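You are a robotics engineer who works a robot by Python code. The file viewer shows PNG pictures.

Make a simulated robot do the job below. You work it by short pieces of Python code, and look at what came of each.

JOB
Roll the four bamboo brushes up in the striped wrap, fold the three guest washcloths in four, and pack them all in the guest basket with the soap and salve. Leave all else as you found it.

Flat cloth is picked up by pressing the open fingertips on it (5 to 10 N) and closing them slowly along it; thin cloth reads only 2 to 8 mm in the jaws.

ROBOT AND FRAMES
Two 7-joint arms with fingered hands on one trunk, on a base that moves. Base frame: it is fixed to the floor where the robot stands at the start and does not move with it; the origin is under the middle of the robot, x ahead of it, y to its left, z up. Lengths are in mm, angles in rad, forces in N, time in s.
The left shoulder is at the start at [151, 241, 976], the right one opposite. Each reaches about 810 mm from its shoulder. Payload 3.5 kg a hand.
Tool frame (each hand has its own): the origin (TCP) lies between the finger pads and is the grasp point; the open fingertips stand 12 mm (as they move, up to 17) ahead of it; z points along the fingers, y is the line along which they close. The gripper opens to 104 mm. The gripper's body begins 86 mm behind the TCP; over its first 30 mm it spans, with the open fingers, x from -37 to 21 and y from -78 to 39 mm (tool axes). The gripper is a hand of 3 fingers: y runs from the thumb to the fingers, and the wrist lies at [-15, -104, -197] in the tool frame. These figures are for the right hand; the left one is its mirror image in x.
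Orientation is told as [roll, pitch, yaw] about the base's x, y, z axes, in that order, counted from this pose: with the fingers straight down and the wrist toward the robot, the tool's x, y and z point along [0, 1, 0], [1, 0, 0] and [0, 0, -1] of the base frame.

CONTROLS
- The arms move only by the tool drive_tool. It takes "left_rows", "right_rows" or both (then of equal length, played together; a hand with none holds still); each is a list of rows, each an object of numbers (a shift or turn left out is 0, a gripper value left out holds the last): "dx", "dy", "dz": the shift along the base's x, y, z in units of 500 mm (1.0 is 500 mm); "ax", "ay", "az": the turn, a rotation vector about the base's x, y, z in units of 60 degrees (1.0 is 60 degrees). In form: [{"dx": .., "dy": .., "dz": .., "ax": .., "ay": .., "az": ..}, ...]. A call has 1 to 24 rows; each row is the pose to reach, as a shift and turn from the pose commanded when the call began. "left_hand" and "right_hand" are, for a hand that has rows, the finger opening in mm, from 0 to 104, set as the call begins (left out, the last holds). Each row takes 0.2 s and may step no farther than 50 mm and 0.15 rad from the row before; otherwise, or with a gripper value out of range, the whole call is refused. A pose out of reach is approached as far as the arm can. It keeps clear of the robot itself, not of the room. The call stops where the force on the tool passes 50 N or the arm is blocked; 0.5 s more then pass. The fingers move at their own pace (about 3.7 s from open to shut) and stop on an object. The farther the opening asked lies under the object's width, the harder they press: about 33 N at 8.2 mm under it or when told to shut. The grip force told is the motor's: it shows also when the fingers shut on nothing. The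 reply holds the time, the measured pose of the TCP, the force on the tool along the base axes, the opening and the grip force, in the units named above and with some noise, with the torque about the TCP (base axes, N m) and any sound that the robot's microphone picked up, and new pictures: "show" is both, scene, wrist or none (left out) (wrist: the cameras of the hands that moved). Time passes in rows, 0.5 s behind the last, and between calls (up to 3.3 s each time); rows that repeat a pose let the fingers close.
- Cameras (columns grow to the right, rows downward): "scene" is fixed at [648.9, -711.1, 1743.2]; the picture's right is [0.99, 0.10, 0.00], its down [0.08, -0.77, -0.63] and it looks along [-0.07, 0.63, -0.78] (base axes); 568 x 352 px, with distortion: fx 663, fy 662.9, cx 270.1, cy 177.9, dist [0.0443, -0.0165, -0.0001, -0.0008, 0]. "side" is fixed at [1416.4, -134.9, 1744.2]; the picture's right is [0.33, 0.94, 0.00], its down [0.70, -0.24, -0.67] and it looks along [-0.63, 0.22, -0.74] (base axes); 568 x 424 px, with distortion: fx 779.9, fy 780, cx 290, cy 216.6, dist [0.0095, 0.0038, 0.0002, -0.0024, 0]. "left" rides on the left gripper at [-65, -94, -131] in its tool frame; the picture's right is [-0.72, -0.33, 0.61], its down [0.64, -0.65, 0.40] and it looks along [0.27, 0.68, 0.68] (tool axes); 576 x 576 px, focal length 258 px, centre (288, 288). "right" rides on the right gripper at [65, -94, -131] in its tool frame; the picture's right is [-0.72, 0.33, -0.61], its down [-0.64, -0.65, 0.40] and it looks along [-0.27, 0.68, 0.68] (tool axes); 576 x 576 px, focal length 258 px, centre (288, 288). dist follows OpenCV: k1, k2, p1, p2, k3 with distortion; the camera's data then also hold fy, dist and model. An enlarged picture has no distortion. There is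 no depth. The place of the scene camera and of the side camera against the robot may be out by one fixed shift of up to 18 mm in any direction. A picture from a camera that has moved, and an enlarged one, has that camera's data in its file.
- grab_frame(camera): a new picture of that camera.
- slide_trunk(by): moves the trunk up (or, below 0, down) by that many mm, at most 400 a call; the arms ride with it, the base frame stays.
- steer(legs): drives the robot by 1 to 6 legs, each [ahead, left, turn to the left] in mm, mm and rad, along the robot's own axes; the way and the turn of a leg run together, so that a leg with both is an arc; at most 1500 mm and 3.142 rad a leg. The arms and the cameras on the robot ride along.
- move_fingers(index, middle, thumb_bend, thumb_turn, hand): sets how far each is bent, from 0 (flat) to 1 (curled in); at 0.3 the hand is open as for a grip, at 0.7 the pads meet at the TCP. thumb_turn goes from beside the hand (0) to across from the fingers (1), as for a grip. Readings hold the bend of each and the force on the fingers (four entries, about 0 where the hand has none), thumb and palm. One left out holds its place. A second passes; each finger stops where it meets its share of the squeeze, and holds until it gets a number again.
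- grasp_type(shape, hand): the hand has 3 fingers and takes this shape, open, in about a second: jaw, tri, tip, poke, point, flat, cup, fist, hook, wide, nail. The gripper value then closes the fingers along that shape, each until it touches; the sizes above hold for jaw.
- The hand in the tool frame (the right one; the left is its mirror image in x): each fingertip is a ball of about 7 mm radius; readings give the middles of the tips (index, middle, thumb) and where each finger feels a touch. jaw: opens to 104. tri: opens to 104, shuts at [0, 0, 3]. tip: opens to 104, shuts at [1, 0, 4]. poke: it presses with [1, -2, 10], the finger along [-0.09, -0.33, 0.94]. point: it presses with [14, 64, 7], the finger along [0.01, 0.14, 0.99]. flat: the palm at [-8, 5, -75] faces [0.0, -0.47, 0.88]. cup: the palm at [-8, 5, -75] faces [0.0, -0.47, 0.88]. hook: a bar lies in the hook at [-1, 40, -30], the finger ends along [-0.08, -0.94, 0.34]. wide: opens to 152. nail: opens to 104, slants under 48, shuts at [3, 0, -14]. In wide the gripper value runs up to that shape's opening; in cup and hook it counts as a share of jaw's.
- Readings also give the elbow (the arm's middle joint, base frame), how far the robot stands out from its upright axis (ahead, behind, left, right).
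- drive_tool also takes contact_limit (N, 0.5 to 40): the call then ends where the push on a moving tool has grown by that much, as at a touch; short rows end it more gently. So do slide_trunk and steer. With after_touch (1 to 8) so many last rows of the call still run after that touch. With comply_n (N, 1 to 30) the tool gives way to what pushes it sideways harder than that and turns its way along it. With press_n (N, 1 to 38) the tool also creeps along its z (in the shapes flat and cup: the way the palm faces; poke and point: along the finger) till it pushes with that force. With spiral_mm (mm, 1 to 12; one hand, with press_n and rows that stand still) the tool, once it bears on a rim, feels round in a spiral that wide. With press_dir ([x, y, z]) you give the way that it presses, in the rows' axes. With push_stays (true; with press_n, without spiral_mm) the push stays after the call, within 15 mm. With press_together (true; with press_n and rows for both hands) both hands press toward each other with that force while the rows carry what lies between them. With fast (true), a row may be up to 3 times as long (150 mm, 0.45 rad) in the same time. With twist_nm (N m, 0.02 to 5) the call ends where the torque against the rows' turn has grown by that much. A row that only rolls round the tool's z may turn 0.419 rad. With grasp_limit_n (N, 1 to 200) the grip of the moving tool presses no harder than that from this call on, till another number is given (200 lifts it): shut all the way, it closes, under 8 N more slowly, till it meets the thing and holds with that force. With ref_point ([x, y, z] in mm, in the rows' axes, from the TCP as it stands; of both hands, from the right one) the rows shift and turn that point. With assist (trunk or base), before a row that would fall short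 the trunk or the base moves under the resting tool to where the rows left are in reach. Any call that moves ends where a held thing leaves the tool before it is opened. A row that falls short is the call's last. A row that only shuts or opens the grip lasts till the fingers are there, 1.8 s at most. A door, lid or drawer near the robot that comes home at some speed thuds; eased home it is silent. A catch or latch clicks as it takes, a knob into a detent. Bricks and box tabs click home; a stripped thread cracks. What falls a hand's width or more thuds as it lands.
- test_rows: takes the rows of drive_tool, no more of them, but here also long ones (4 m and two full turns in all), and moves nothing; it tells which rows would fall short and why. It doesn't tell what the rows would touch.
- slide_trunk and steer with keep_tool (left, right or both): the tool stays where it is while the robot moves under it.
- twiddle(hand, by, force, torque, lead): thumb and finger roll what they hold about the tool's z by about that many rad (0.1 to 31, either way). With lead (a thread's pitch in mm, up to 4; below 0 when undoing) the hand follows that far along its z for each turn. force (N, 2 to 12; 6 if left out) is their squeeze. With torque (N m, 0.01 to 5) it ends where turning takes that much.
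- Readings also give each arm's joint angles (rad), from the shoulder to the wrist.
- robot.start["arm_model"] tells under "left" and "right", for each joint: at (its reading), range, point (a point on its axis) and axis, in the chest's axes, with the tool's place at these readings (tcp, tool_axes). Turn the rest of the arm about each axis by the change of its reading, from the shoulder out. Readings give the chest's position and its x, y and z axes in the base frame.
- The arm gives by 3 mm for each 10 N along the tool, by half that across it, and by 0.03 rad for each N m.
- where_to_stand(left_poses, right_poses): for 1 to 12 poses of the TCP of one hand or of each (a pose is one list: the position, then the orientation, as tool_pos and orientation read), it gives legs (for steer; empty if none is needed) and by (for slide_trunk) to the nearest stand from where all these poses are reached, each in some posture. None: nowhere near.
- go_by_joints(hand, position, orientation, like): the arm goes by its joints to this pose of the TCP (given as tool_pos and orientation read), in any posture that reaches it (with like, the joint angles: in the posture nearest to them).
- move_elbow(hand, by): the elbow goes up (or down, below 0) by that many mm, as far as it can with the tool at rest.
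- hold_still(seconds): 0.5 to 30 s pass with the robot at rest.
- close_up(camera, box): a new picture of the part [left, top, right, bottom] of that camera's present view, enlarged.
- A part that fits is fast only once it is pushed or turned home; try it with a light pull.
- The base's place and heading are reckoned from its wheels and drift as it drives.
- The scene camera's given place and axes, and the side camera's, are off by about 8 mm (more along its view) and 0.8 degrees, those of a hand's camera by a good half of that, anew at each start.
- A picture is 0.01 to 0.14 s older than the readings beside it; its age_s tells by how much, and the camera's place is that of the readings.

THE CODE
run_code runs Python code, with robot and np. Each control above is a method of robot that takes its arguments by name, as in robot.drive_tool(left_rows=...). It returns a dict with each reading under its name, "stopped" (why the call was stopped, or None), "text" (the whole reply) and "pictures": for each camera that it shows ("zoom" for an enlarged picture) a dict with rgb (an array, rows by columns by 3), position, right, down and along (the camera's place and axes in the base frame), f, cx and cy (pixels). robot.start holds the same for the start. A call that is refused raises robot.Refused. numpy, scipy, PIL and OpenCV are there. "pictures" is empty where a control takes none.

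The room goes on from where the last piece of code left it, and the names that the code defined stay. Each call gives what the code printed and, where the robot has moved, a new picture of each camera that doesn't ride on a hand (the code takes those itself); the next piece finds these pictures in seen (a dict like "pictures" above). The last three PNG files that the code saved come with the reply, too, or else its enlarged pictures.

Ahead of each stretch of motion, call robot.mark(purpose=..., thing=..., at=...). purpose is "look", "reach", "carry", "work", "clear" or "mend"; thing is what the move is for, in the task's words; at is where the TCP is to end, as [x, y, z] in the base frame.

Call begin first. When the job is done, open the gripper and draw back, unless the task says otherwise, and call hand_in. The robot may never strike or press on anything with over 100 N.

Request:
begin()

```text
The code runs in /workdir/runs/start0.
clock: 0.0
left_tool_pos: [500.2, 220.9, 936.6]
left_orientation: [0.002, 0.0, 0.0]
left_wrist_force: [0.0, 0.0, 0.0]
left_ft_torque: [0.0, 0.0, 0.0]
left_finger_gap: 103.7
left_finger_force: 0.0
left_shape: jaw
left_bend: [0.3, 0.3, 0.3, 0.97]
left_finger forces: [0.0, 0.1, 0.0, 0.1, 0.0, 0.1]
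left_fingertips: [[-6.0, 57.9, 2.7], [10.3, 59.0, 4.5], [0.4, -58.6, 1.6]]
left_joint angles: [0.119, 2.292, 0.698, 2.297, 1.689, -1.051, 1.225]
left_elbow: [227.0, 455.0, 1176.0]
right_tool_pos: [490.5, -284.2, 911.5]
right_orientation: [0.002, 0.0, 0.002]
right_wrist_force: [0.0, 0.0, 0.0]
right_ft_torque: [0.0, 0.0, 0.0]
right_finger_gap: 103.7
right_finger_force: 0.1
right_shape: jaw
right_bend: [0.3, 0.3, 0.3, 0.97]
right_finger forces: [0.0, 0.0, 0.1, 0.1, 0.0, 0.1]
right_fingertips: [[6.5, 57.0, 3.2], [-11.0, 59.4, 4.1], [-0.2, -59.1, 2.2]]
right_joint angles: [0.314, 2.101, 0.405, 2.354, -1.532, 1.033, -2.08]
right_elbow: [188.0, -495.0, 1137.0]
trunk travel left (down, up): [-78.0, 676.0]
robot x, y, heading: [1.7, -0.8, -0.002]
stands out: [580.0, 240.0, 530.0, 570.0]
chest position: [132.7, -0.0, 983.6]
chest axes: [[0.9296, 0.0, -0.3685], [0.0, 1.0, 0.0], [0.3685, 0.0, 0.9296]]
at 0 s; pictures: scene, side
```

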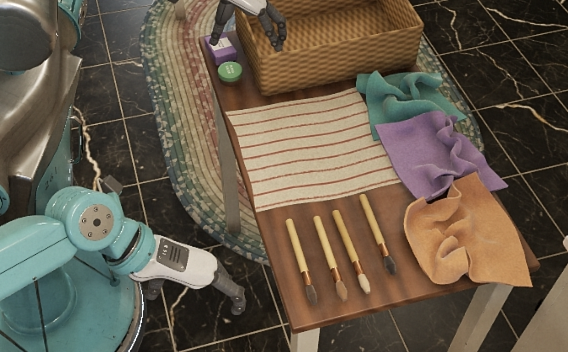

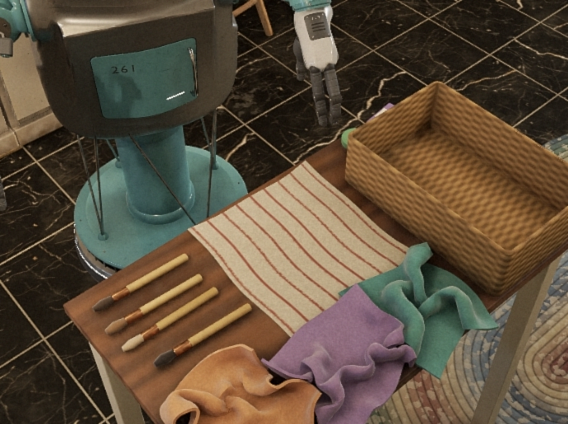

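```python
import numpy as np, cv2, json
from PIL import Image
print(robot.start.keys())
print({k:(v.keys()) for k,v in robot.start['pictures'].items()})
for k,v in robot.start['pictures'].items():
    print(k,{a:b for a,b in v.items() if a!='rgb'})
print(robot.start['arm_model'])
def save(p,name,s=1):
    im=Image.fromarray(np.asarray(p['rgb'] if isinstance(p,dict) else p).astype(np.uint8))
    if s!=1: im=im.resize((int(im.width*s),int(im.height*s)),Image.LANCZOS)
    im.save(name)
r=robot.grab_frame(camera='left'); print(r['pictures'].keys()); L0=r['pictures']['left']; save(L0,'l.png',1.5)
r=robot.grab_frame(camera='right'); R0=r['pictures']['right']; save(R0,'r.png',1.5)
print({a:b for a,b in L0.items() if a!='rgb'})
r=robot.close_up(camera='scene',box=[180,0,568,352]); Z=r['pictures']['zoom']; print(Z['rgb'].shape,{a:b for a,b in Z.items() if a!='rgb'}); save(Z,'z.png')
```

```text
dict_keys(['stopped', 'text', 'clock', 'left_tool_pos', 'left_orientation', 'left_wrist_force', 'left_ft_torque', 'left_finger_gap', 'left_finger_force', 'left_shape', 'left_bend', 'left_finger forces', 'left_fingertips', 'left_joint angles', 'left_elbow', 'right_tool_pos', 'right_orientation', 'right_wrist_force', 'right_ft_torque', 'right_finger_gap', 'right_finger_force', 'right_shape', 'right_bend', 'right_finger forces', 'right_fingertips', 'right_joint angles', 'right_elbow', 'trunk travel left (down, up)', 'robot x, y, heading', 'stands out', 'chest position', 'chest axes', 'pictures', 'arm_model'])
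{'scene': dict_keys(['position', 'right', 'down', 'along', 'f', 'cx', 'cy', 'fy', 'dist', 'model', 'age_s', 'rgb']), 'right': dict_keys(['position', 'right', 'down', 'along', 'f', 'cx', 'cy', 'age_s', 'rgb']), 'left': dict_keys(['position', 'right', 'down', 'along', 'f', 'cx', 'cy', 'age_s', 'rgb']), 'side': dict_keys(['position', 'right', 'down', 'along', 'f', 'cx', 'cy', 'fy', 'dist', 'model', 'age_s', 'rgb'])}
scene {'position': array([ 648.9, -711.1, 1743.2]), 'right': array([0.9946, 0.1035, 0.    ]), 'down': array([ 0.0805, -0.7734, -0.6287]), 'along': array([-0.0651,  0.6254, -0.7776]), 'f': 663.0, 'cx': 270.1, 'cy': 177.9, 'fy': 662.9, 'dist': array([ 0.0443, -0.0165, -0.0001, -0.0008,  0.    ]), 'model': 'radial', 'age_s': 0.086}
right {'position': array([ 396.5, -219.6, 1042.9]), 'right': array([ 0.3274, -0.7195,  0.6125]), 'down': array([-0.6515, -0.6414, -0.4052]), 'along': array([ 0.6844, -0.2663, -0.6787]), 'f': 257.7, 'cx': 288.0, 'cy': 288.0, 'age_s': 0.083}
left {'position': array([ 406.1,  155.3, 1067.6]), 'right': array([-0.3247, -0.7183, -0.6153]), 'down': array([-0.6529,  0.641 , -0.4037]), 'along': array([ 0.6843,  0.2706, -0.6771]), 'f': 257.7, 'cx': 288.0, 'cy': 288.0, 'age_s': 0.101}
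side {'position': array([1416.4, -134.9, 1744.2]), 'right': array([0.3293, 0.9442, 0.    ]), 'down': array([ 0.7009, -0.2444, -0.6701]), 'along': array([-0.6327,  0.2206, -0.7423]), 'f': 779.9, 'cx': 290.0, 'cy': 216.6, 'fy': 780.0, 'dist': array([ 0.0095,  0.0038,  0.0002, -0.0024,  0.    ]), 'model': 'radial', 'age_s': 0.097}
{'left': {'at': [0.11886, 2.29127, 0.69848, 2.29755, 1.6893, -1.05104, 1.22592], 'range': [[-1.15192, 2.96706], [-0.40143, 2.56563], [-2.56563, 2.56563], [0.03491, 2.51327], [-2.86234, 2.86234], [-2.00713, 2.00713], [-3.00197, 3.00197]], 'point': [[20.0, 173.5, 0.0], [20.0, 240.5, 0.0], [12.9, 308.5, 59.3], [16.6, 455.0, 214.0], [79.8, 390.3, 238.2], [189.1, 235.7, 236.5], [236.1, 235.8, 207.9]], 'axis': [[0.0, -1.0, 0.0], [0.9929, 0.0, 0.1186], [0.0783, -0.7515, -0.6551], [0.7068, 0.5052, -0.4951], [-0.5774, 0.8164, 0.0087], [-0.4893, -0.3375, -0.8041], [-0.8541, -0.0011, 0.5202]], 'slides': [False, False, False, False, False, False, False], 'tcp': [359.0, 220.9, 91.7], 'tool_axes': [[-0.0007, 1.0, 0.0011], [0.9294, 0.0002, 0.369], [0.369, 0.0013, -0.9294]]}, 'right': {'at': [0.31451, 2.10085, 0.40509, 2.3548, -1.5324, 1.03271, -2.08061], 'range': [[-1.15192, 2.96706], [-0.40143, 2.56563], [-2.56563, 2.56563], [0.03491, 2.51327], [-2.86234, 2.86234], [-2.00713, 2.00713], [-3.00197, 3.00197]], 'point': [[20.0, -173.5, 0.0], [20.0, -240.5, 0.0], [5.9, -318.6, 43.5], [-5.1, -495.0, 162.4], [65.7, -441.7, 192.6], [189.6, -299.6, 209.8], [236.6, -299.6, 181.2]], 'axis': [[0.0, -1.0, 0.0], [-0.9509, 0.0, -0.3094], [-0.1564, -0.8628, 0.4807], [-0.6201, 0.4646, 0.6321], [0.6548, 0.7503, 0.0908], [-0.4557, 0.4877, -0.7446], [0.8534, 0.0015, -0.5213]], 'slides': [False, False, False, False, False, False, False], 'tcp': [359.3, -284.2, 64.8], 'tool_axes': [[-0.0014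, 1.0, 0.0005], [0.9299, 0.0011, 0.3679], [0.3679, 0.001, -0.9299]]}}
dict_keys(['left'])
{'position': array([ 406.1,  155.3, 1067.6]), 'right': array([-0.3247, -0.7183, -0.6153]), 'down': array([-0.6529,  0.641 , -0.4037]), 'along': array([ 0.6843,  0.2706, -0.6771]), 'f': 257.7, 'cx': 288.0, 'cy': 288.0, 'age_s': 0.101}
(351, 568, 3) {'position': array([ 648.9, -711.1, 1743.2]), 'right': array([0.9946, 0.1035, 0.    ]), 'down': array([ 0.0805, -0.7734, -0.6287]), 'along': array([-0.0651,  0.6254, -0.7776]), 'f': 663.6, 'cx': 268.7, 'cy': 177.2, 'age_s': 0.086}
at 0 s; pictures: l.png, r.png, z.png
```

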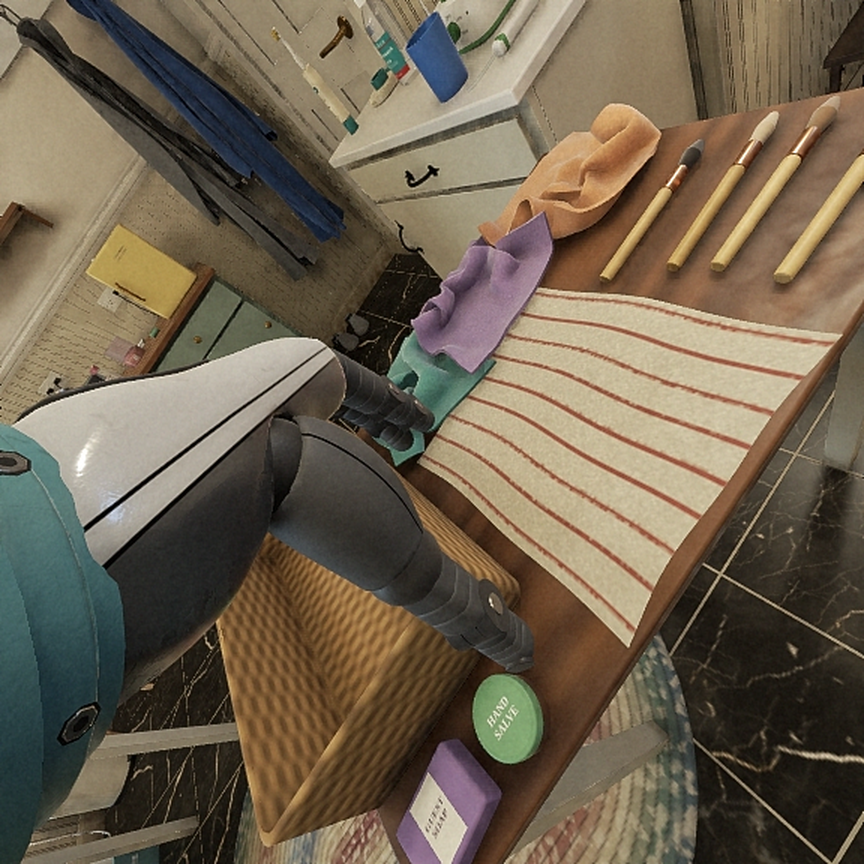

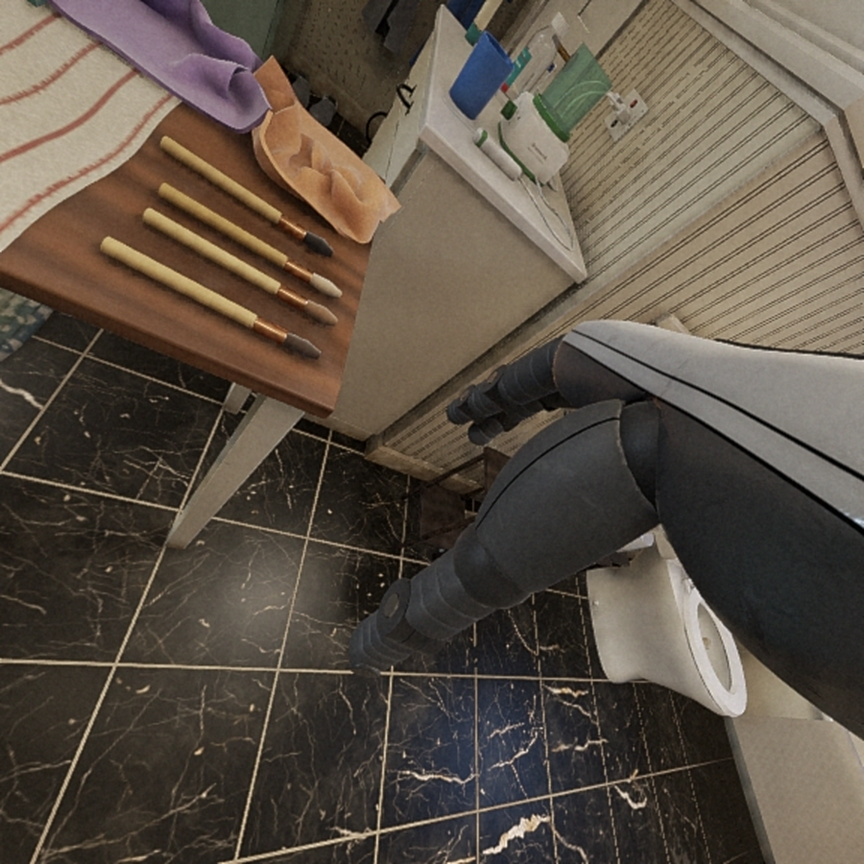

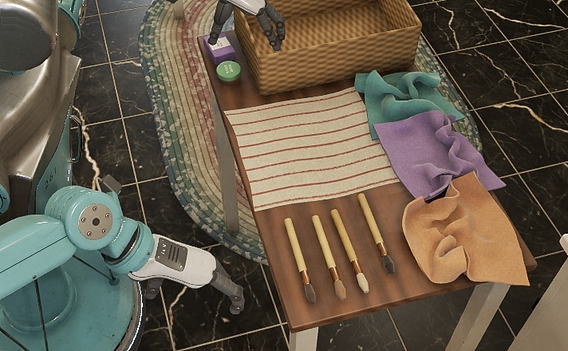

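```python
S0=robot.grab_frame(camera='scene')['pictures']['scene']; D0=robot.grab_frame(camera='side')['pictures']['side']
def zoom(cam,box,name=None,s=1):
    z=robot.close_up(camera=cam,box=[int(b) for b in box])['pictures']['zoom']
    if name: save(z,name,s)
    return z
z1=zoom('scene',[330,60,550,196],'a.png',2); z2=zoom('scene',[350,160,560,300],'b.png',2); z3=zoom('side',[240,220,510,424],'c.png',2)
print(z1['rgb'].shape)
```

```text
(351, 568, 3)
at 0 s; pictures: a.png, b.png, c.png
```

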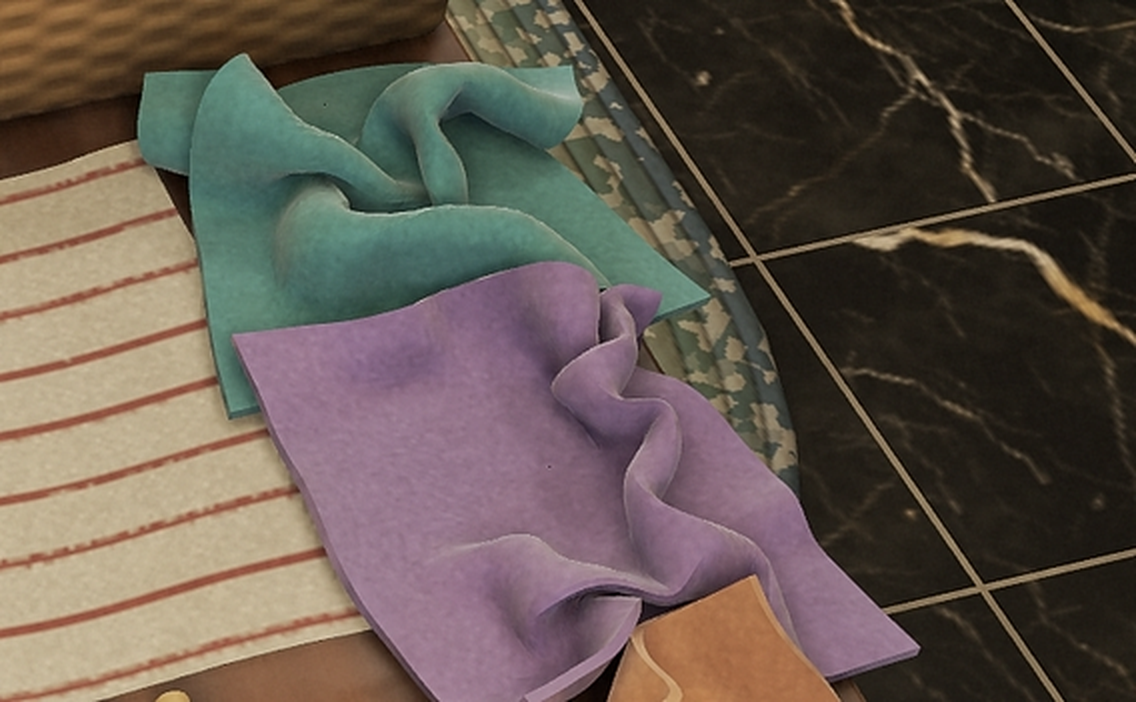

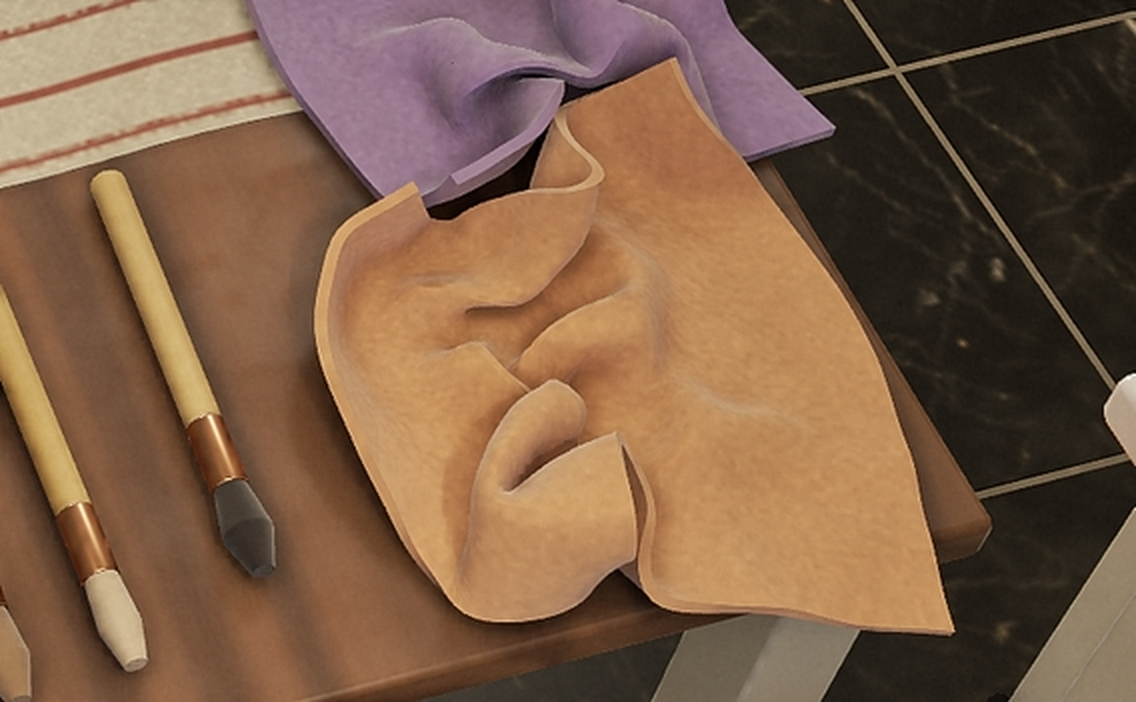

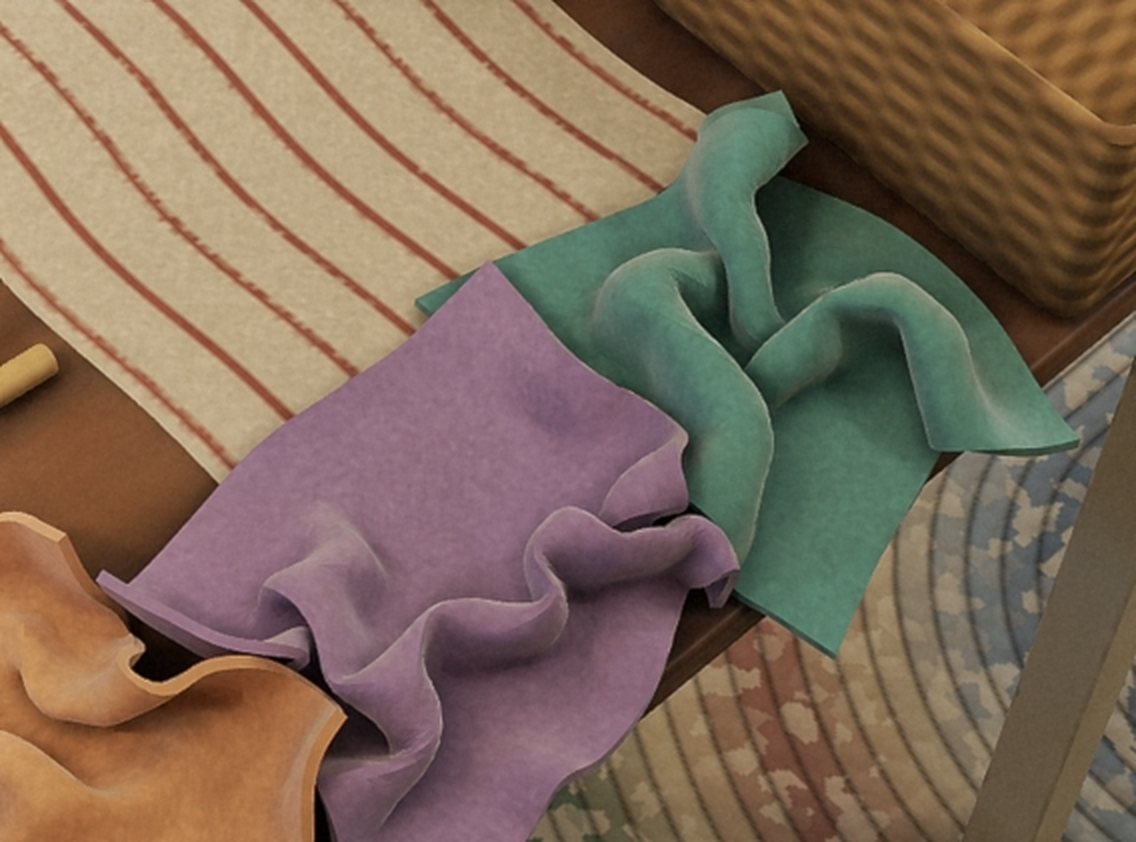

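```python
def ray(p,u,v):
    if 'dist' in p and p['dist'] is not None:
        K=np.array([[p['f'],0,p['cx']],[0,p.get('fy',p['f']),p['cy']],[0,0,1.]])
        x,y=cv2.undistortPoints(np.array([[[u,v]]],float),K,np.array(p['dist'],float))[0,0]
    else:
        x=(u-p['cx'])/p['f']; y=(v-p['cy'])/p.get('fy',p['f'])
    d=np.array(p['along'])+x*np.array(p['right'])+y*np.array(p['down'])
    return np.array(p['position'],float),d/np.linalg.norm(d)
def onz(p,u,v,z):
    o,d=ray(p,u,v); return o+d*(z-o[2])/d[2]
def tri(obs):
    A=np.zeros((3,3));b=np.zeros(3);rs=[]
    for p,u,v in obs:
        o,d=ray(p,u,v); M=np.eye(3)-np.outer(d,d); A+=M; b+=M@o; rs.append((o,M))
    X=np.linalg.solve(A,b)
    return X,[round(float(np.linalg.norm(M@(X-o))),1) for o,M in rs]
def proj(p,X):
    X=np.atleast_2d(np.array(X,float))-np.array(p['position'])
    z=X@np.array(p['along']); x=X@np.array(p['right'])/z; y=X@np.array(p['down'])/z
    if 'dist' in p and p['dist'] is not None:
        k1,k2,p1,p2,k3=p['dist']; r2=x*x+y*y; rad=1+k1*r2+k2*r2**2+k3*r2**3
        x,y=x*rad+2*p1*x*y+p2*(r2+2*x*x), y*rad+p1*(r2+2*y*y)+2*p2*x*y
    return np.stack([p['cx']+p['f']*x,p['cy']+p.get('fy',p['f'])*y],1)
np.set_printoptions(precision=1,suppress=True,linewidth=150)
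za=zoom('scene',[240,170,440,340],'a.png',2); zb=zoom('side',[55,210,295,390],'b.png',2); zc=zoom('scene',[190,0,430,150],'c.png',2)
for z in (za,zb,zc): print(z['rgb'].shape,z['f'],z['cx'],z['cy'])
```

```text
(351, 568, 3) 1372.5 139.5 16.3
(421, 568, 3) 1826.3 552.3 15.3
(351, 568, 3) 1556.8 190.6 416.4
at 0 s; pictures: a.png, b.png, c.png
```

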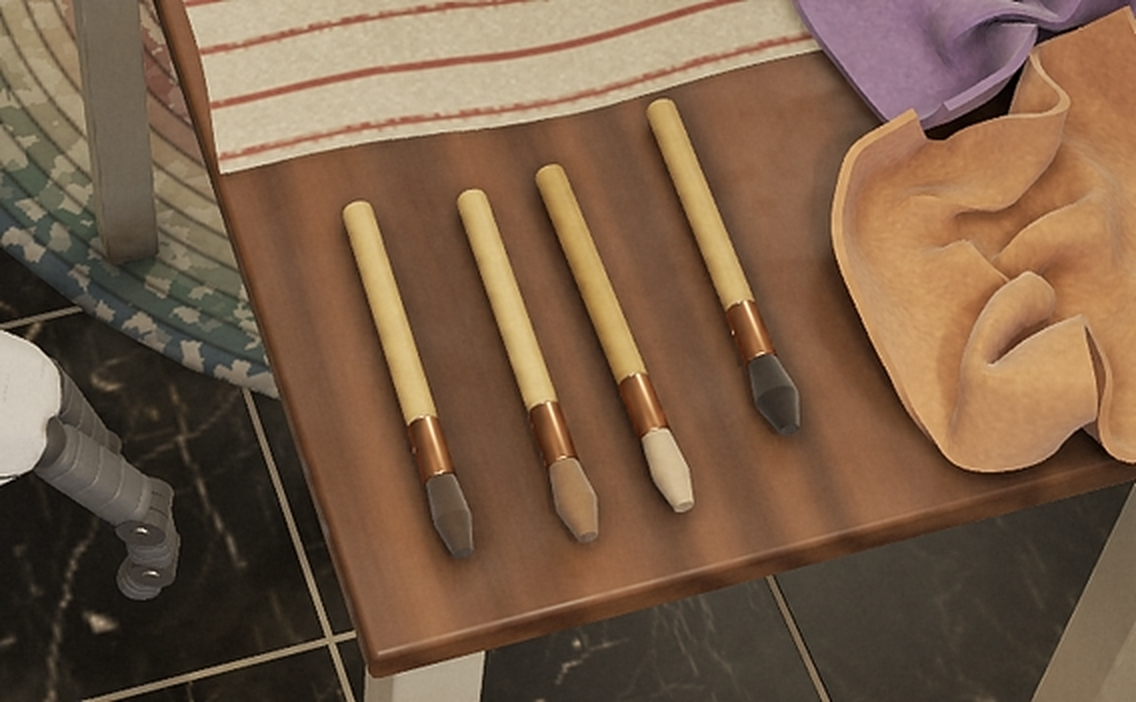

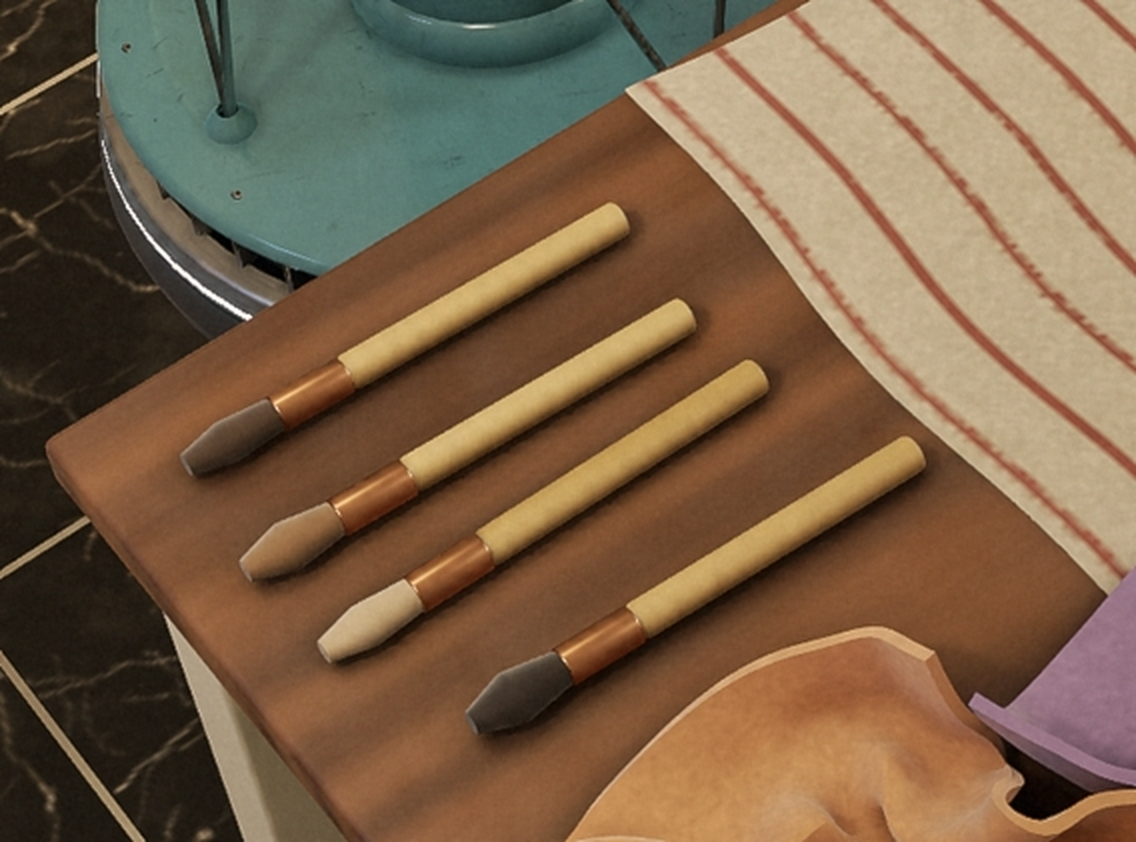

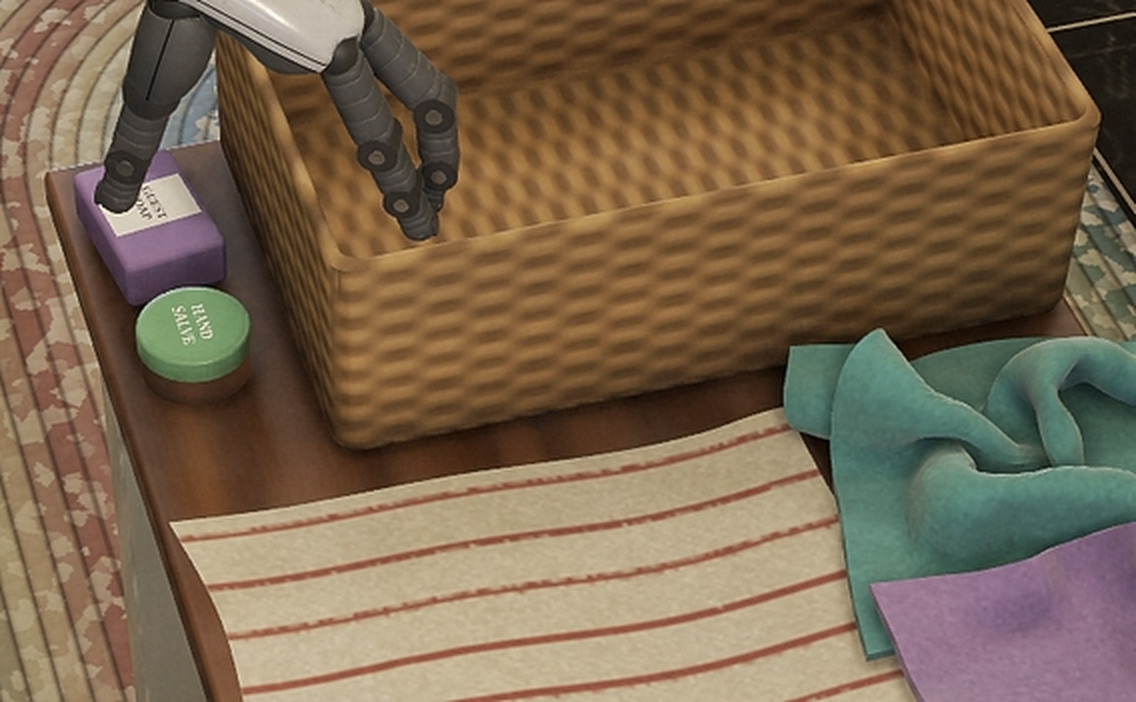

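```python
def o2(p,u,v,s=2): return (p,(u+0.5)/s-0.5,(v+0.5)/s-0.5)
pts={
'b1end':[o2(za,357,209),o2(zb,618,217),o2(L0,785,276,1.5),o2(R0,106,246,1.5)],
'b2end':[o2(za,471,198),o2(zb,684,313),o2(L0,717,265,1.5),o2(R0,148,216,1.5)],
'b3end':[o2(za,549,173),o2(zb,757,375),o2(L0,673,266,1.5),o2(R0,164,190,1.5)],
'b4end':[o2(za,660,107),o2(zb,914,451),o2(L0,606,277,1.5),o2(R0,165,143,1.5)],
'b1tip':[o2(za,462,552),o2(zb,186,464),o2(R0,319,354,1.5)],
'b2tip':[o2(za,588,537),o2(zb,246,571),o2(L0,836,99,1.5),o2(R0,335,321,1.5)],
'b3tip':[o2(za,684,507),o2(zb,324,651),o2(L0,775,114,1.5),o2(R0,340,294,1.5)],
'b4tip':[o2(za,790,429),o2(zb,473,723),o2(L0,701,141,1.5),o2(R0,332,253,1.5)],
'wrapNR':[o2(za,221,174),o2(zb,625,90),o2(L0,841,334,1.5)],
'wrapNL':[o2(zc,170,522),(D0,305,161.5),o2(L0,629,647,1.5)],
'tabNR':[o2(za,370,655),o2(zb,48,441),o2(R0,333,410,1.5)],
}
for k,o in pts.items():
    print(k,*tri(o[:2]),'| all',*tri(o),'| hands',*(tri(o[2:]) if len(o)==4 else ['']))
```

```text
b1end [613.1 -29.7 775.1] [3.5, 3.5] | all [603.1 -28.6 759.2] [13.7, 1.9, 9.1, 5.6] | hands [599.9 -33.5 754.8] [3.6, 3.6]
b2end [661.5 -19.1 775.9] [3.3, 3.3] | all [652.2 -17.7 759. ] [13.7, 2.1, 9.3, 5.3] | hands [649.7 -22.2 754.2] [4.0, 4.0]
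b3end [694.5  -2.9 776.3] [3.5, 3.5] | all [685.5  -1.7 759.1] [14.4, 1.7, 11.2, 5.2] | hands [682.2  -6.6 754.9] [5.4, 5.4]
b4end [741.7  36.8 778. ] [3.7, 3.7] | all [732.8  37.9 759.9] [15.6, 0.9, 12.3, 4.4] | hands [727.1  32.  757.2] [4.9, 4.9]
b1tip [ 667.7 -187.6  773.9] [2.2, 2.2] | all [ 662.6 -188.1  763.9] [8.1, 1.7, 6.9] | hands 
b2tip [ 716.6 -176.7  775.8] [2.0, 2.0] | all [ 707.8 -176.5  759.6] [12.6, 2.6, 10.4, 3.9] | hands [ 704.2 -179.9  756.5] [5.4, 5.4]
b3tip [ 754.  -159.3  775.8] [1.9, 1.9] | all [ 745.6 -159.2  758.9] [13.2, 2.3, 11.1, 4.3] | hands [ 741.7 -163.   755.7] [5.9, 5.9]
b4tip [ 796.1 -121.1  778.8] [2.2, 2.2] | all [ 787.8 -120.9  760.6] [14.3, 2.1, 11.7, 4.1] | hands [ 782.9 -124.9  757.5] [5.7, 5.7]
wrapNR [552.  -12.5 768.6] [3.4, 3.4] | all [542.9  -9.2 757.2] [9.4, 4.6, 8.0] | hands 
wrapNL [460.6 229.8 768.6] [6.3, 6.3] | all [453.5 228.7 762.8] [11.0, 6.0, 11.1] | hands 
tabNR [ 635.1 -229.6  762.7] [2.0, 2.0] | all [ 629.8 -230.8  753.9] [7.8, 1.1, 7.0] | hands
at 0 s; pictures: none, as the robot has not moved
```

```python
from scipy.spatial.transform import Rotation as Rot
from scipy.optimize import least_squares
R00=np.array([[0,1,0],[1,0,0],[0,0,-1.]]).T
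def Rtool(ori): return Rot.from_euler('xyz',ori).as_matrix()@R00
def tips(r,h):
    return np.array(r[h+'_tool_pos'])+np.array(r[h+'_fingertips'])@Rtool(r[h+'_orientation']).T
st=robot.start
print(tips(st,'left'),tips(st,'right'))
zd=zoom('side',[280,60,400,150]); ze=zoom('scene',[180,250,290,330]); zf=zoom('scene',[195,10,305,80])
def mark(p,P,name,s=2):
    im=cv2.resize(np.ascontiguousarray(p['rgb']),None,fx=s,fy=s,interpolation=cv2.INTER_CUBIC)
    for i,q in enumerate(proj(p,P)):
        c=(int((q[0]+.5)*s),int((q[1]+.5)*s)); cv2.circle(im,c,4,(255,0,0),1); cv2.putText(im,str(i),(c[0]+5,c[1]),0,0.5,(255,255,0),1)
    Image.fromarray(im).save(name)
mark(zd,tips(st,'left'),'a.png'); mark(ze,tips(st,'right'),'b.png'); mark(zf,tips(st,'left'),'c.png')
```

```text
[[558.1 214.9 933.9]
 [559.2 231.2 932.1]
 [441.6 221.3 935. ]] [[ 547.5 -277.6  908.3]
 [ 549.9 -295.1  907.4]
 [ 431.4 -284.5  909.3]]
at 0 s; pictures: a.png, b.png, c.png
```

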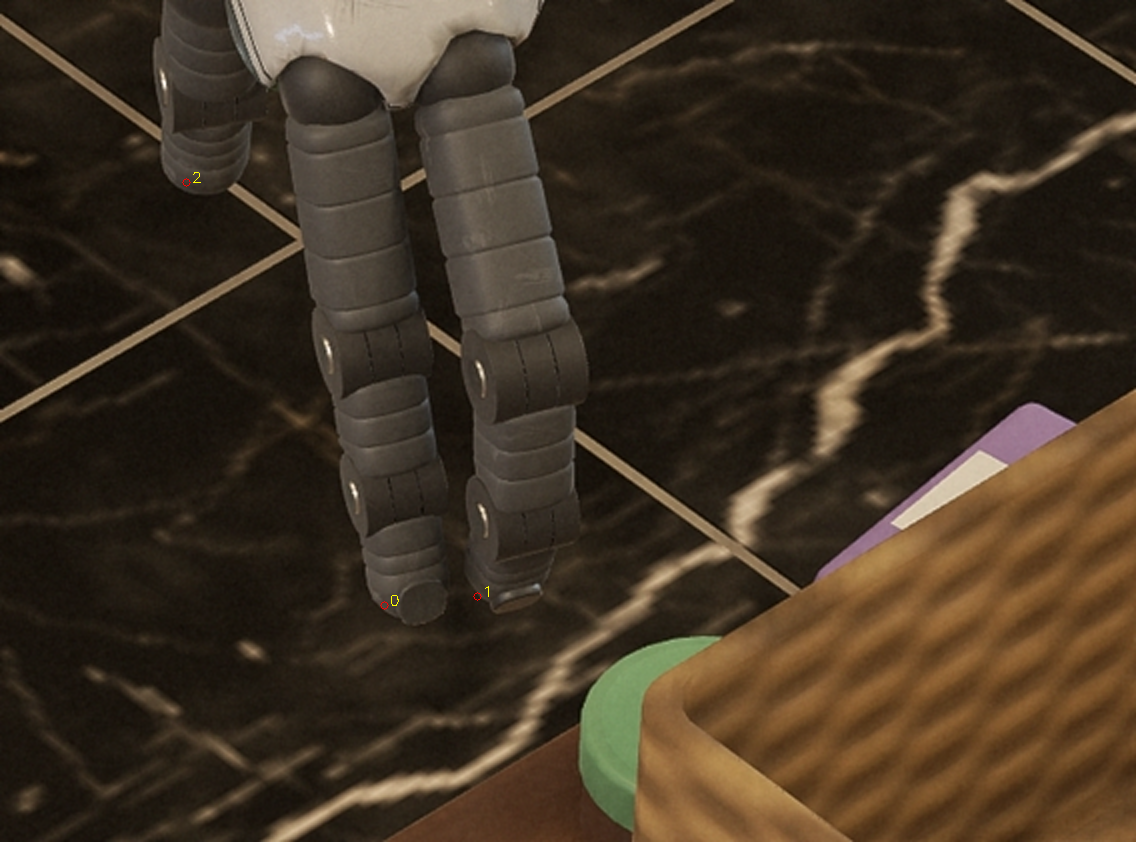

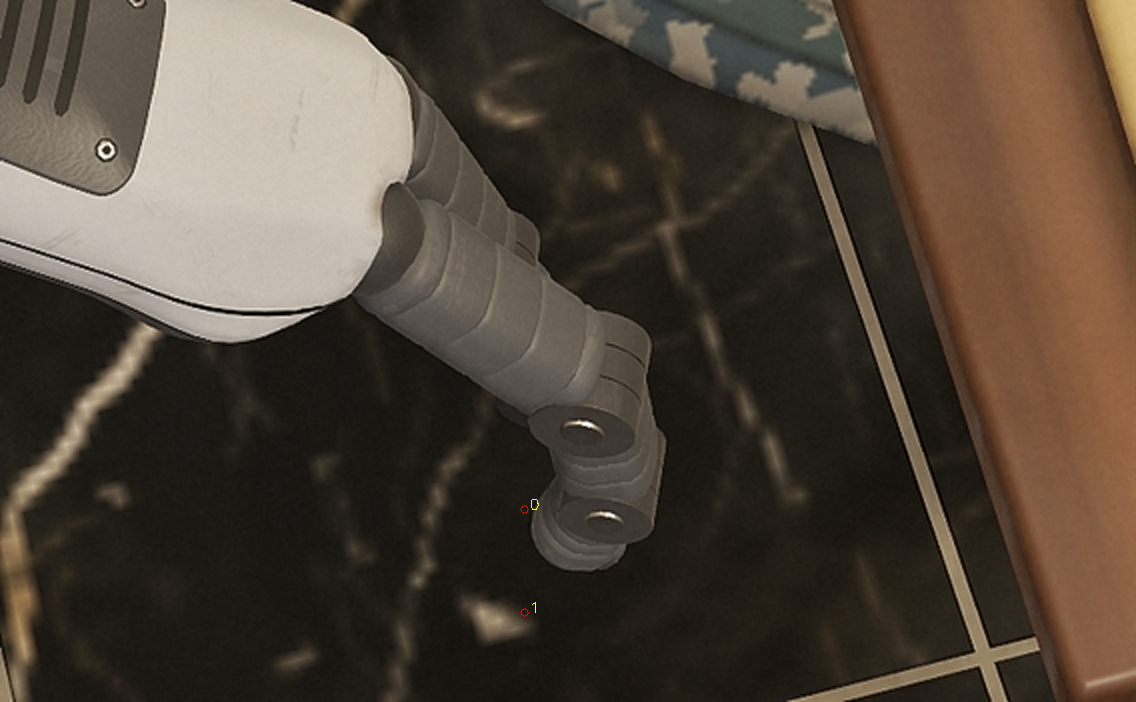

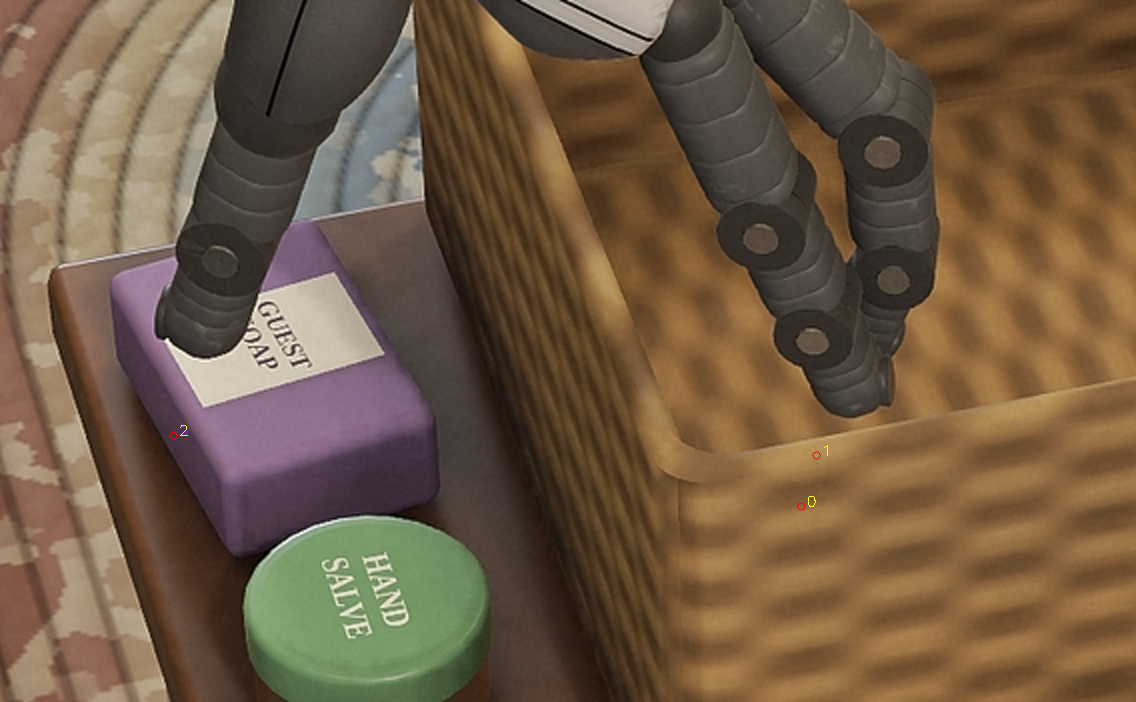

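```python
CAL={k:np.zeros(6) for k in ('scene','side','left','right')}
def corr(p,cam,c=None):
    c=CAL[cam] if c is None else c
    B=np.array([p['right'],p['down'],p['along']],float).T
    B2=B@Rot.from_rotvec(c[3:]).as_matrix()
    q=dict(p); q['position']=np.array(p['position'],float)+B@c[:3]; q['right'],q['down'],q['along']=B2.T
    q['cam']=cam
    return q
for p,c in ((za,'scene'),(zc,'scene'),(ze,'scene'),(zf,'scene'),(z1,'scene'),(z2,'scene'),(S0,'scene'),(zb,'side'),(zd,'side'),(z3,'side'),(D0,'side'),(L0,'left'),(R0,'right')): p['cam']=c
tl=tips(st,'left'); tr=tips(st,'right')
KN=[(o2(zd,204,160),tl[2]),(o2(zd,405,592),tl[0]),(o2(zd,508,578),tl[1]),(o2(ze,575,528),tr[1]),(o2(zf,208,320),tl[2]),(o2(zf,848,380),tl[0]),(o2(zf,868,328),tl[1]),
    (o2(L0,510,648,1.5),tl[2]),(o2(L0,420,417,1.5),tl[0]),(o2(L0,397,438,1.5),tl[1]),(o2(R0,372,647,1.5),tr[2]),(o2(R0,462,410,1.5),tr[0]),(o2(R0,483,430,1.5),tr[1])]
pts['tealC']=[o2(z1,229,413),o2(z3,416,300),]
pts['purpC']=[o2(z1,234,334),o2(z3,491,262),o2(L0,471,373,1.5)]
pts['tealF']=[o2(z1,709,295),o2(z3,836,652)]
pts['orC']=[o2(z2,675,58),o2(z3,346,712),o2(R0,273,56,1.5)]
pts['salve']=[o2(zf,368,597),o2(L0,504,718,1.5)]
ZP={}  # known heights
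def bundle():
    names=list(pts); X0=np.array([tri(pts[k])[0] for k in names]); cams=list(CAL)
    def res(x):
        C={c:x[6*i:6*i+6] for i,c in enumerate(cams)}; X=x[24:].reshape(-1,3); r=[]
        def e(o,P,s):
            p,u,v=o; oo,d=ray(corr(p,p['cam'],C[p['cam']]),u,v); w=P-oo; return (w-d*(w@d))/s
        for k,P in zip(names,X):
            for o in pts[k]: r+=list(e(o,P,1.0))
            if k in ZP: r.append((P[2]-ZP[k])/0.7)
        for o,P in KN: r+=list(e(o,P,1.5))
        for c in cams:
            s=(10,0.012) if c in('scene','side') else (3,0.006)
            r+=list(C[c][:3]/s[0])+list(C[c][3:]/s[1])
        return np.array(r)
    s=least_squares(res,np.r_[np.concatenate([CAL[c] for c in cams]),X0.ravel()],x_scale=np.r_[np.tile([5,5,5,.01,.01,.01],4),np.ones(X0.size)*5],loss='soft_l1')
    for i,c in enumerate(cams): CAL[c]=s.x[6*i:6*i+6]; print(c,CAL[c][:3],np.degrees(CAL[c][3:]).round(2))
    for k in names: print(k,*tri([(corr(p,p['cam']),u,v) for p,u,v in pts[k]]))
    print('cost',s.cost)
bundle()
```

```text
scene [-0.5  7.6 18.9] [-0.5 -0.5  0.3]
side [-5.1  8.5  7.4] [ 0.2  0.1 -0.2]
left [-3.   0.7 -1.2] [ 0.1 -0.2 -0.1]
right [-3.9  3.9  3.6] [-0.  -0.4  0.1]
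b1end [600.5 -32.5 751.5] [0.8, 0.1, 0.5, 0.9]
b2end [649.4 -21.4 751.6] [0.2, 0.6, 0.9, 0.6]
b3end [682.5  -5.3 751.8] [0.1, 0.2, 0.7, 0.8]
b4end [729.4  34.5 752.8] [0.2, 0.7, 0.9, 0.0]
b1tip [ 656.5 -191.4  752.2] [0.2, 0.3, 0.3]
b2tip [ 705.1 -179.9  752.7] [0.3, 0.6, 0.2, 0.9]
b3tip [ 742.6 -162.5  752. ] [0.3, 0.3, 0.3, 0.6]
b4tip [ 784.5 -124.   753.7] [0.1, 0.2, 0.1, 0.3]
wrapNR [540.5 -15.1 746.6] [0.7, 0.6, 1.0]
wrapNL [448.2 227.8 746.3] [0.7, 0.5, 0.6]
tabNR [ 624.1 -234.   741.8] [0.4, 0.3, 0.3]
tealC [749.1 174.7 751.4] [0.2, 0.2]
purpC [749.5 204.3 763. ] [0.3, 0.2, 0.4]
tealF [935.6 258.7 746.8] [0.1, 0.1]
orC [927.   77.3 794.3] [0.1, 0.7, 0.6]
salve [445.5 324.8 772.7] [0.4, 0.4]
cost 18.125645794906223
at 0 s; pictures: none, as the robot has not moved
```

```python
ZT=745.
def grab(cam):
    p=robot.grab_frame(camera=cam)['pictures'][cam]; return corr(p,cam)
def zoomc(cam,box,name=None,s=2):
    z=corr(zoom(cam,box),cam)
    if name: save(z,name,s)
    return z
def topview(ps,z=ZT,xr=(380,1060),yr=(-300,600),s=1.3,name='top.png',grid=50,marks=None):
    # picture: up = +x, right = -y  (as the robot sees it)
    if isinstance(ps,dict): ps=[ps]
    xs=np.arange(xr[1],xr[0],-1/s); ys=np.arange(yr[1],yr[0],-1/s)
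    Y,X=np.meshgrid(ys,xs); P=np.stack([X.ravel(),Y.ravel(),np.full(X.size,z)],1)
    out=np.zeros(X.shape+(3,),np.uint8)
    for p in ps:
        uv=proj(p,P).astype(np.float32); u=uv[:,0].reshape(X.shape); v=uv[:,1].reshape(X.shape)
        h,w=p['rgb'].shape[:2]; ok=(u>=1)&(v>=1)&(u<w-2)&(v<h-2)&(((P-p['position'])@p['along']).reshape(X.shape)>0)
        im=cv2.remap(np.ascontiguousarray(p['rgb']),u,v,cv2.INTER_CUBIC); out[ok]=im[ok]
    def px(x,y): return (int(round((yr[1]-y)*s)),int(round((xr[1]-x)*s)))
    if grid:
        ov=out.copy()
        for x in range(int(np.ceil(xr[0]/grid))*grid,int(xr[1]),grid):
            cv2.line(ov,px(x,yr[0]),px(x,yr[1]),(255,255,255),1)
        for y in range(int(np.ceil(yr[0]/grid))*grid,int(yr[1]),grid):
            cv2.line(ov,px(xr[0],y),px(xr[1],y),(255,255,255),1)
        out=cv2.addWeighted(ov,0.25,out,0.75,0)
        for x in range(int(np.ceil(xr[0]/grid))*grid,int(xr[1]),grid): cv2.putText(out,str(x),(2,px(x,0)[1]+4),0,0.42,(255,255,0),1)
        for y in range(int(np.ceil(yr[0]/grid))*grid,int(yr[1]),grid): cv2.putText(out,str(y),(px(0,y)[0]-12,12),0,0.42,(255,255,0),1)
    for m in (marks if marks is not None else []): cv2.circle(out,px(m[0],m[1]),4,(255,0,0),2)
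    if name: Image.fromarray(out).save(name)
    return out
def tiles(cam,n=3):
    W,H=(568,352) if cam=='scene' else (568,424)
    ps=[grab(cam)]
    for i in range(n):
        for j in range(n):
            ps.append(zoomc(cam,[max(0,i*W/n-8),max(0,j*H/n-5),min(W,(i+1)*W/n+8),min(H,(j+1)*H/n+5)]))
    return ps
TS=tiles('scene'); TD=tiles('side')
_=topview(TS,name='a.png'); _=topview(TD,name='b.png')
```

```text
at 0 s; pictures: a.png, b.png
```

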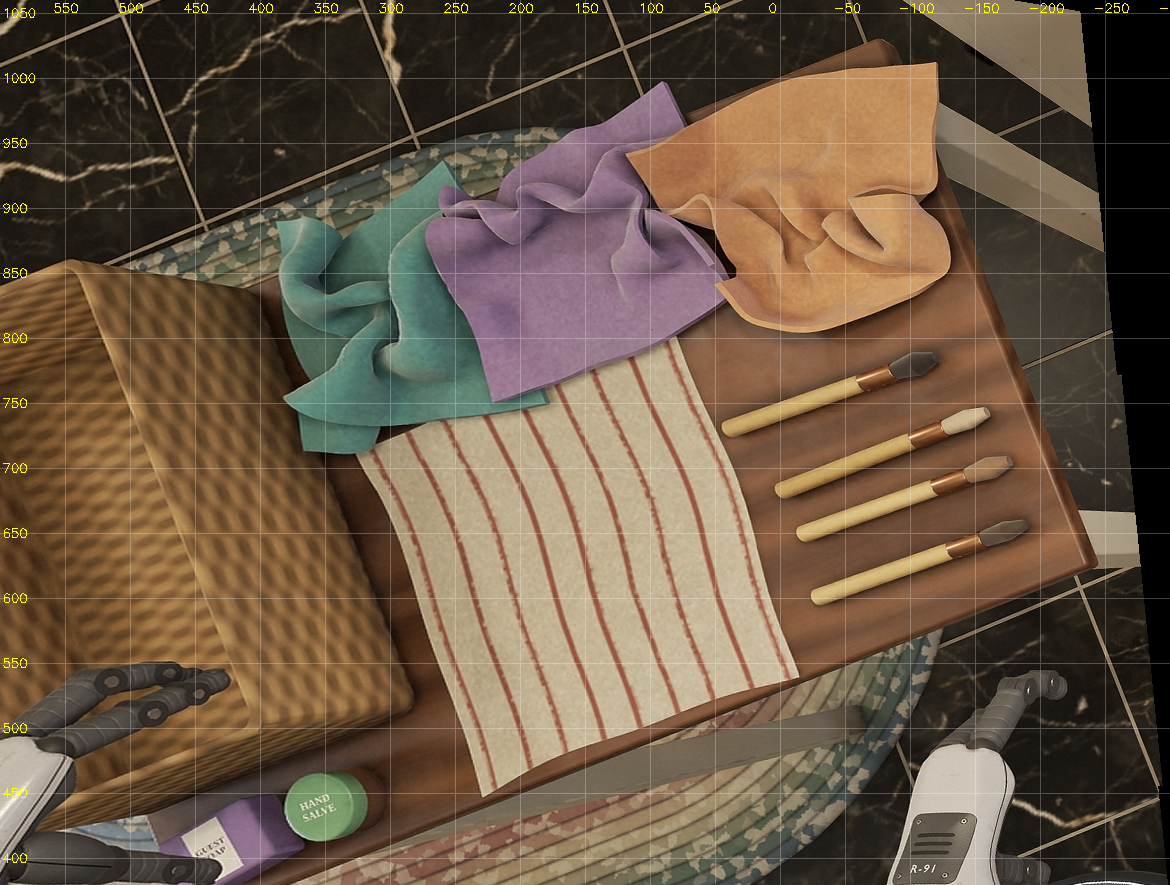

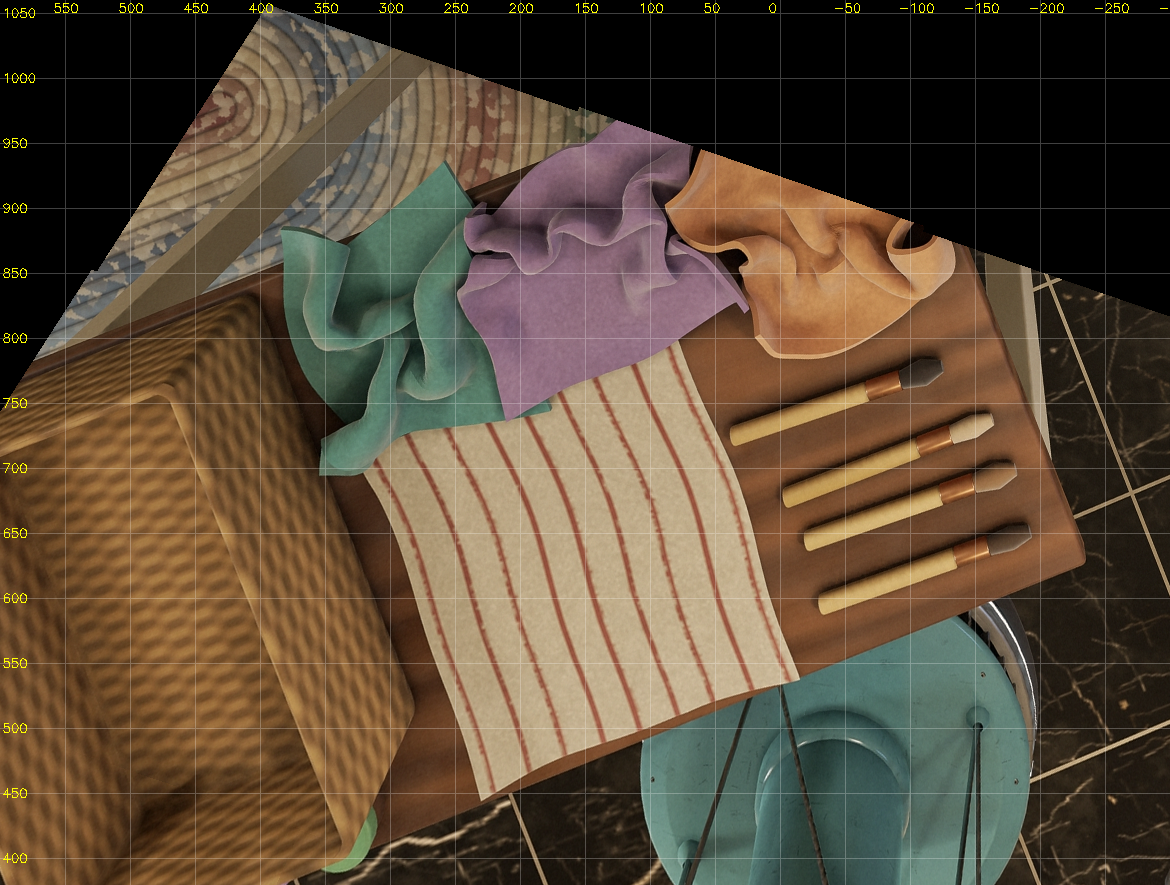

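```python
g1=zoomc('scene',[0,60,230,230],'a.png'); g2=zoomc('side',[20,0,290,200],'b.png'); g3=zoomc('side',[330,70,568,310],'c.png')
```

```text
at 0 s; pictures: a.png, b.png, c.png
```

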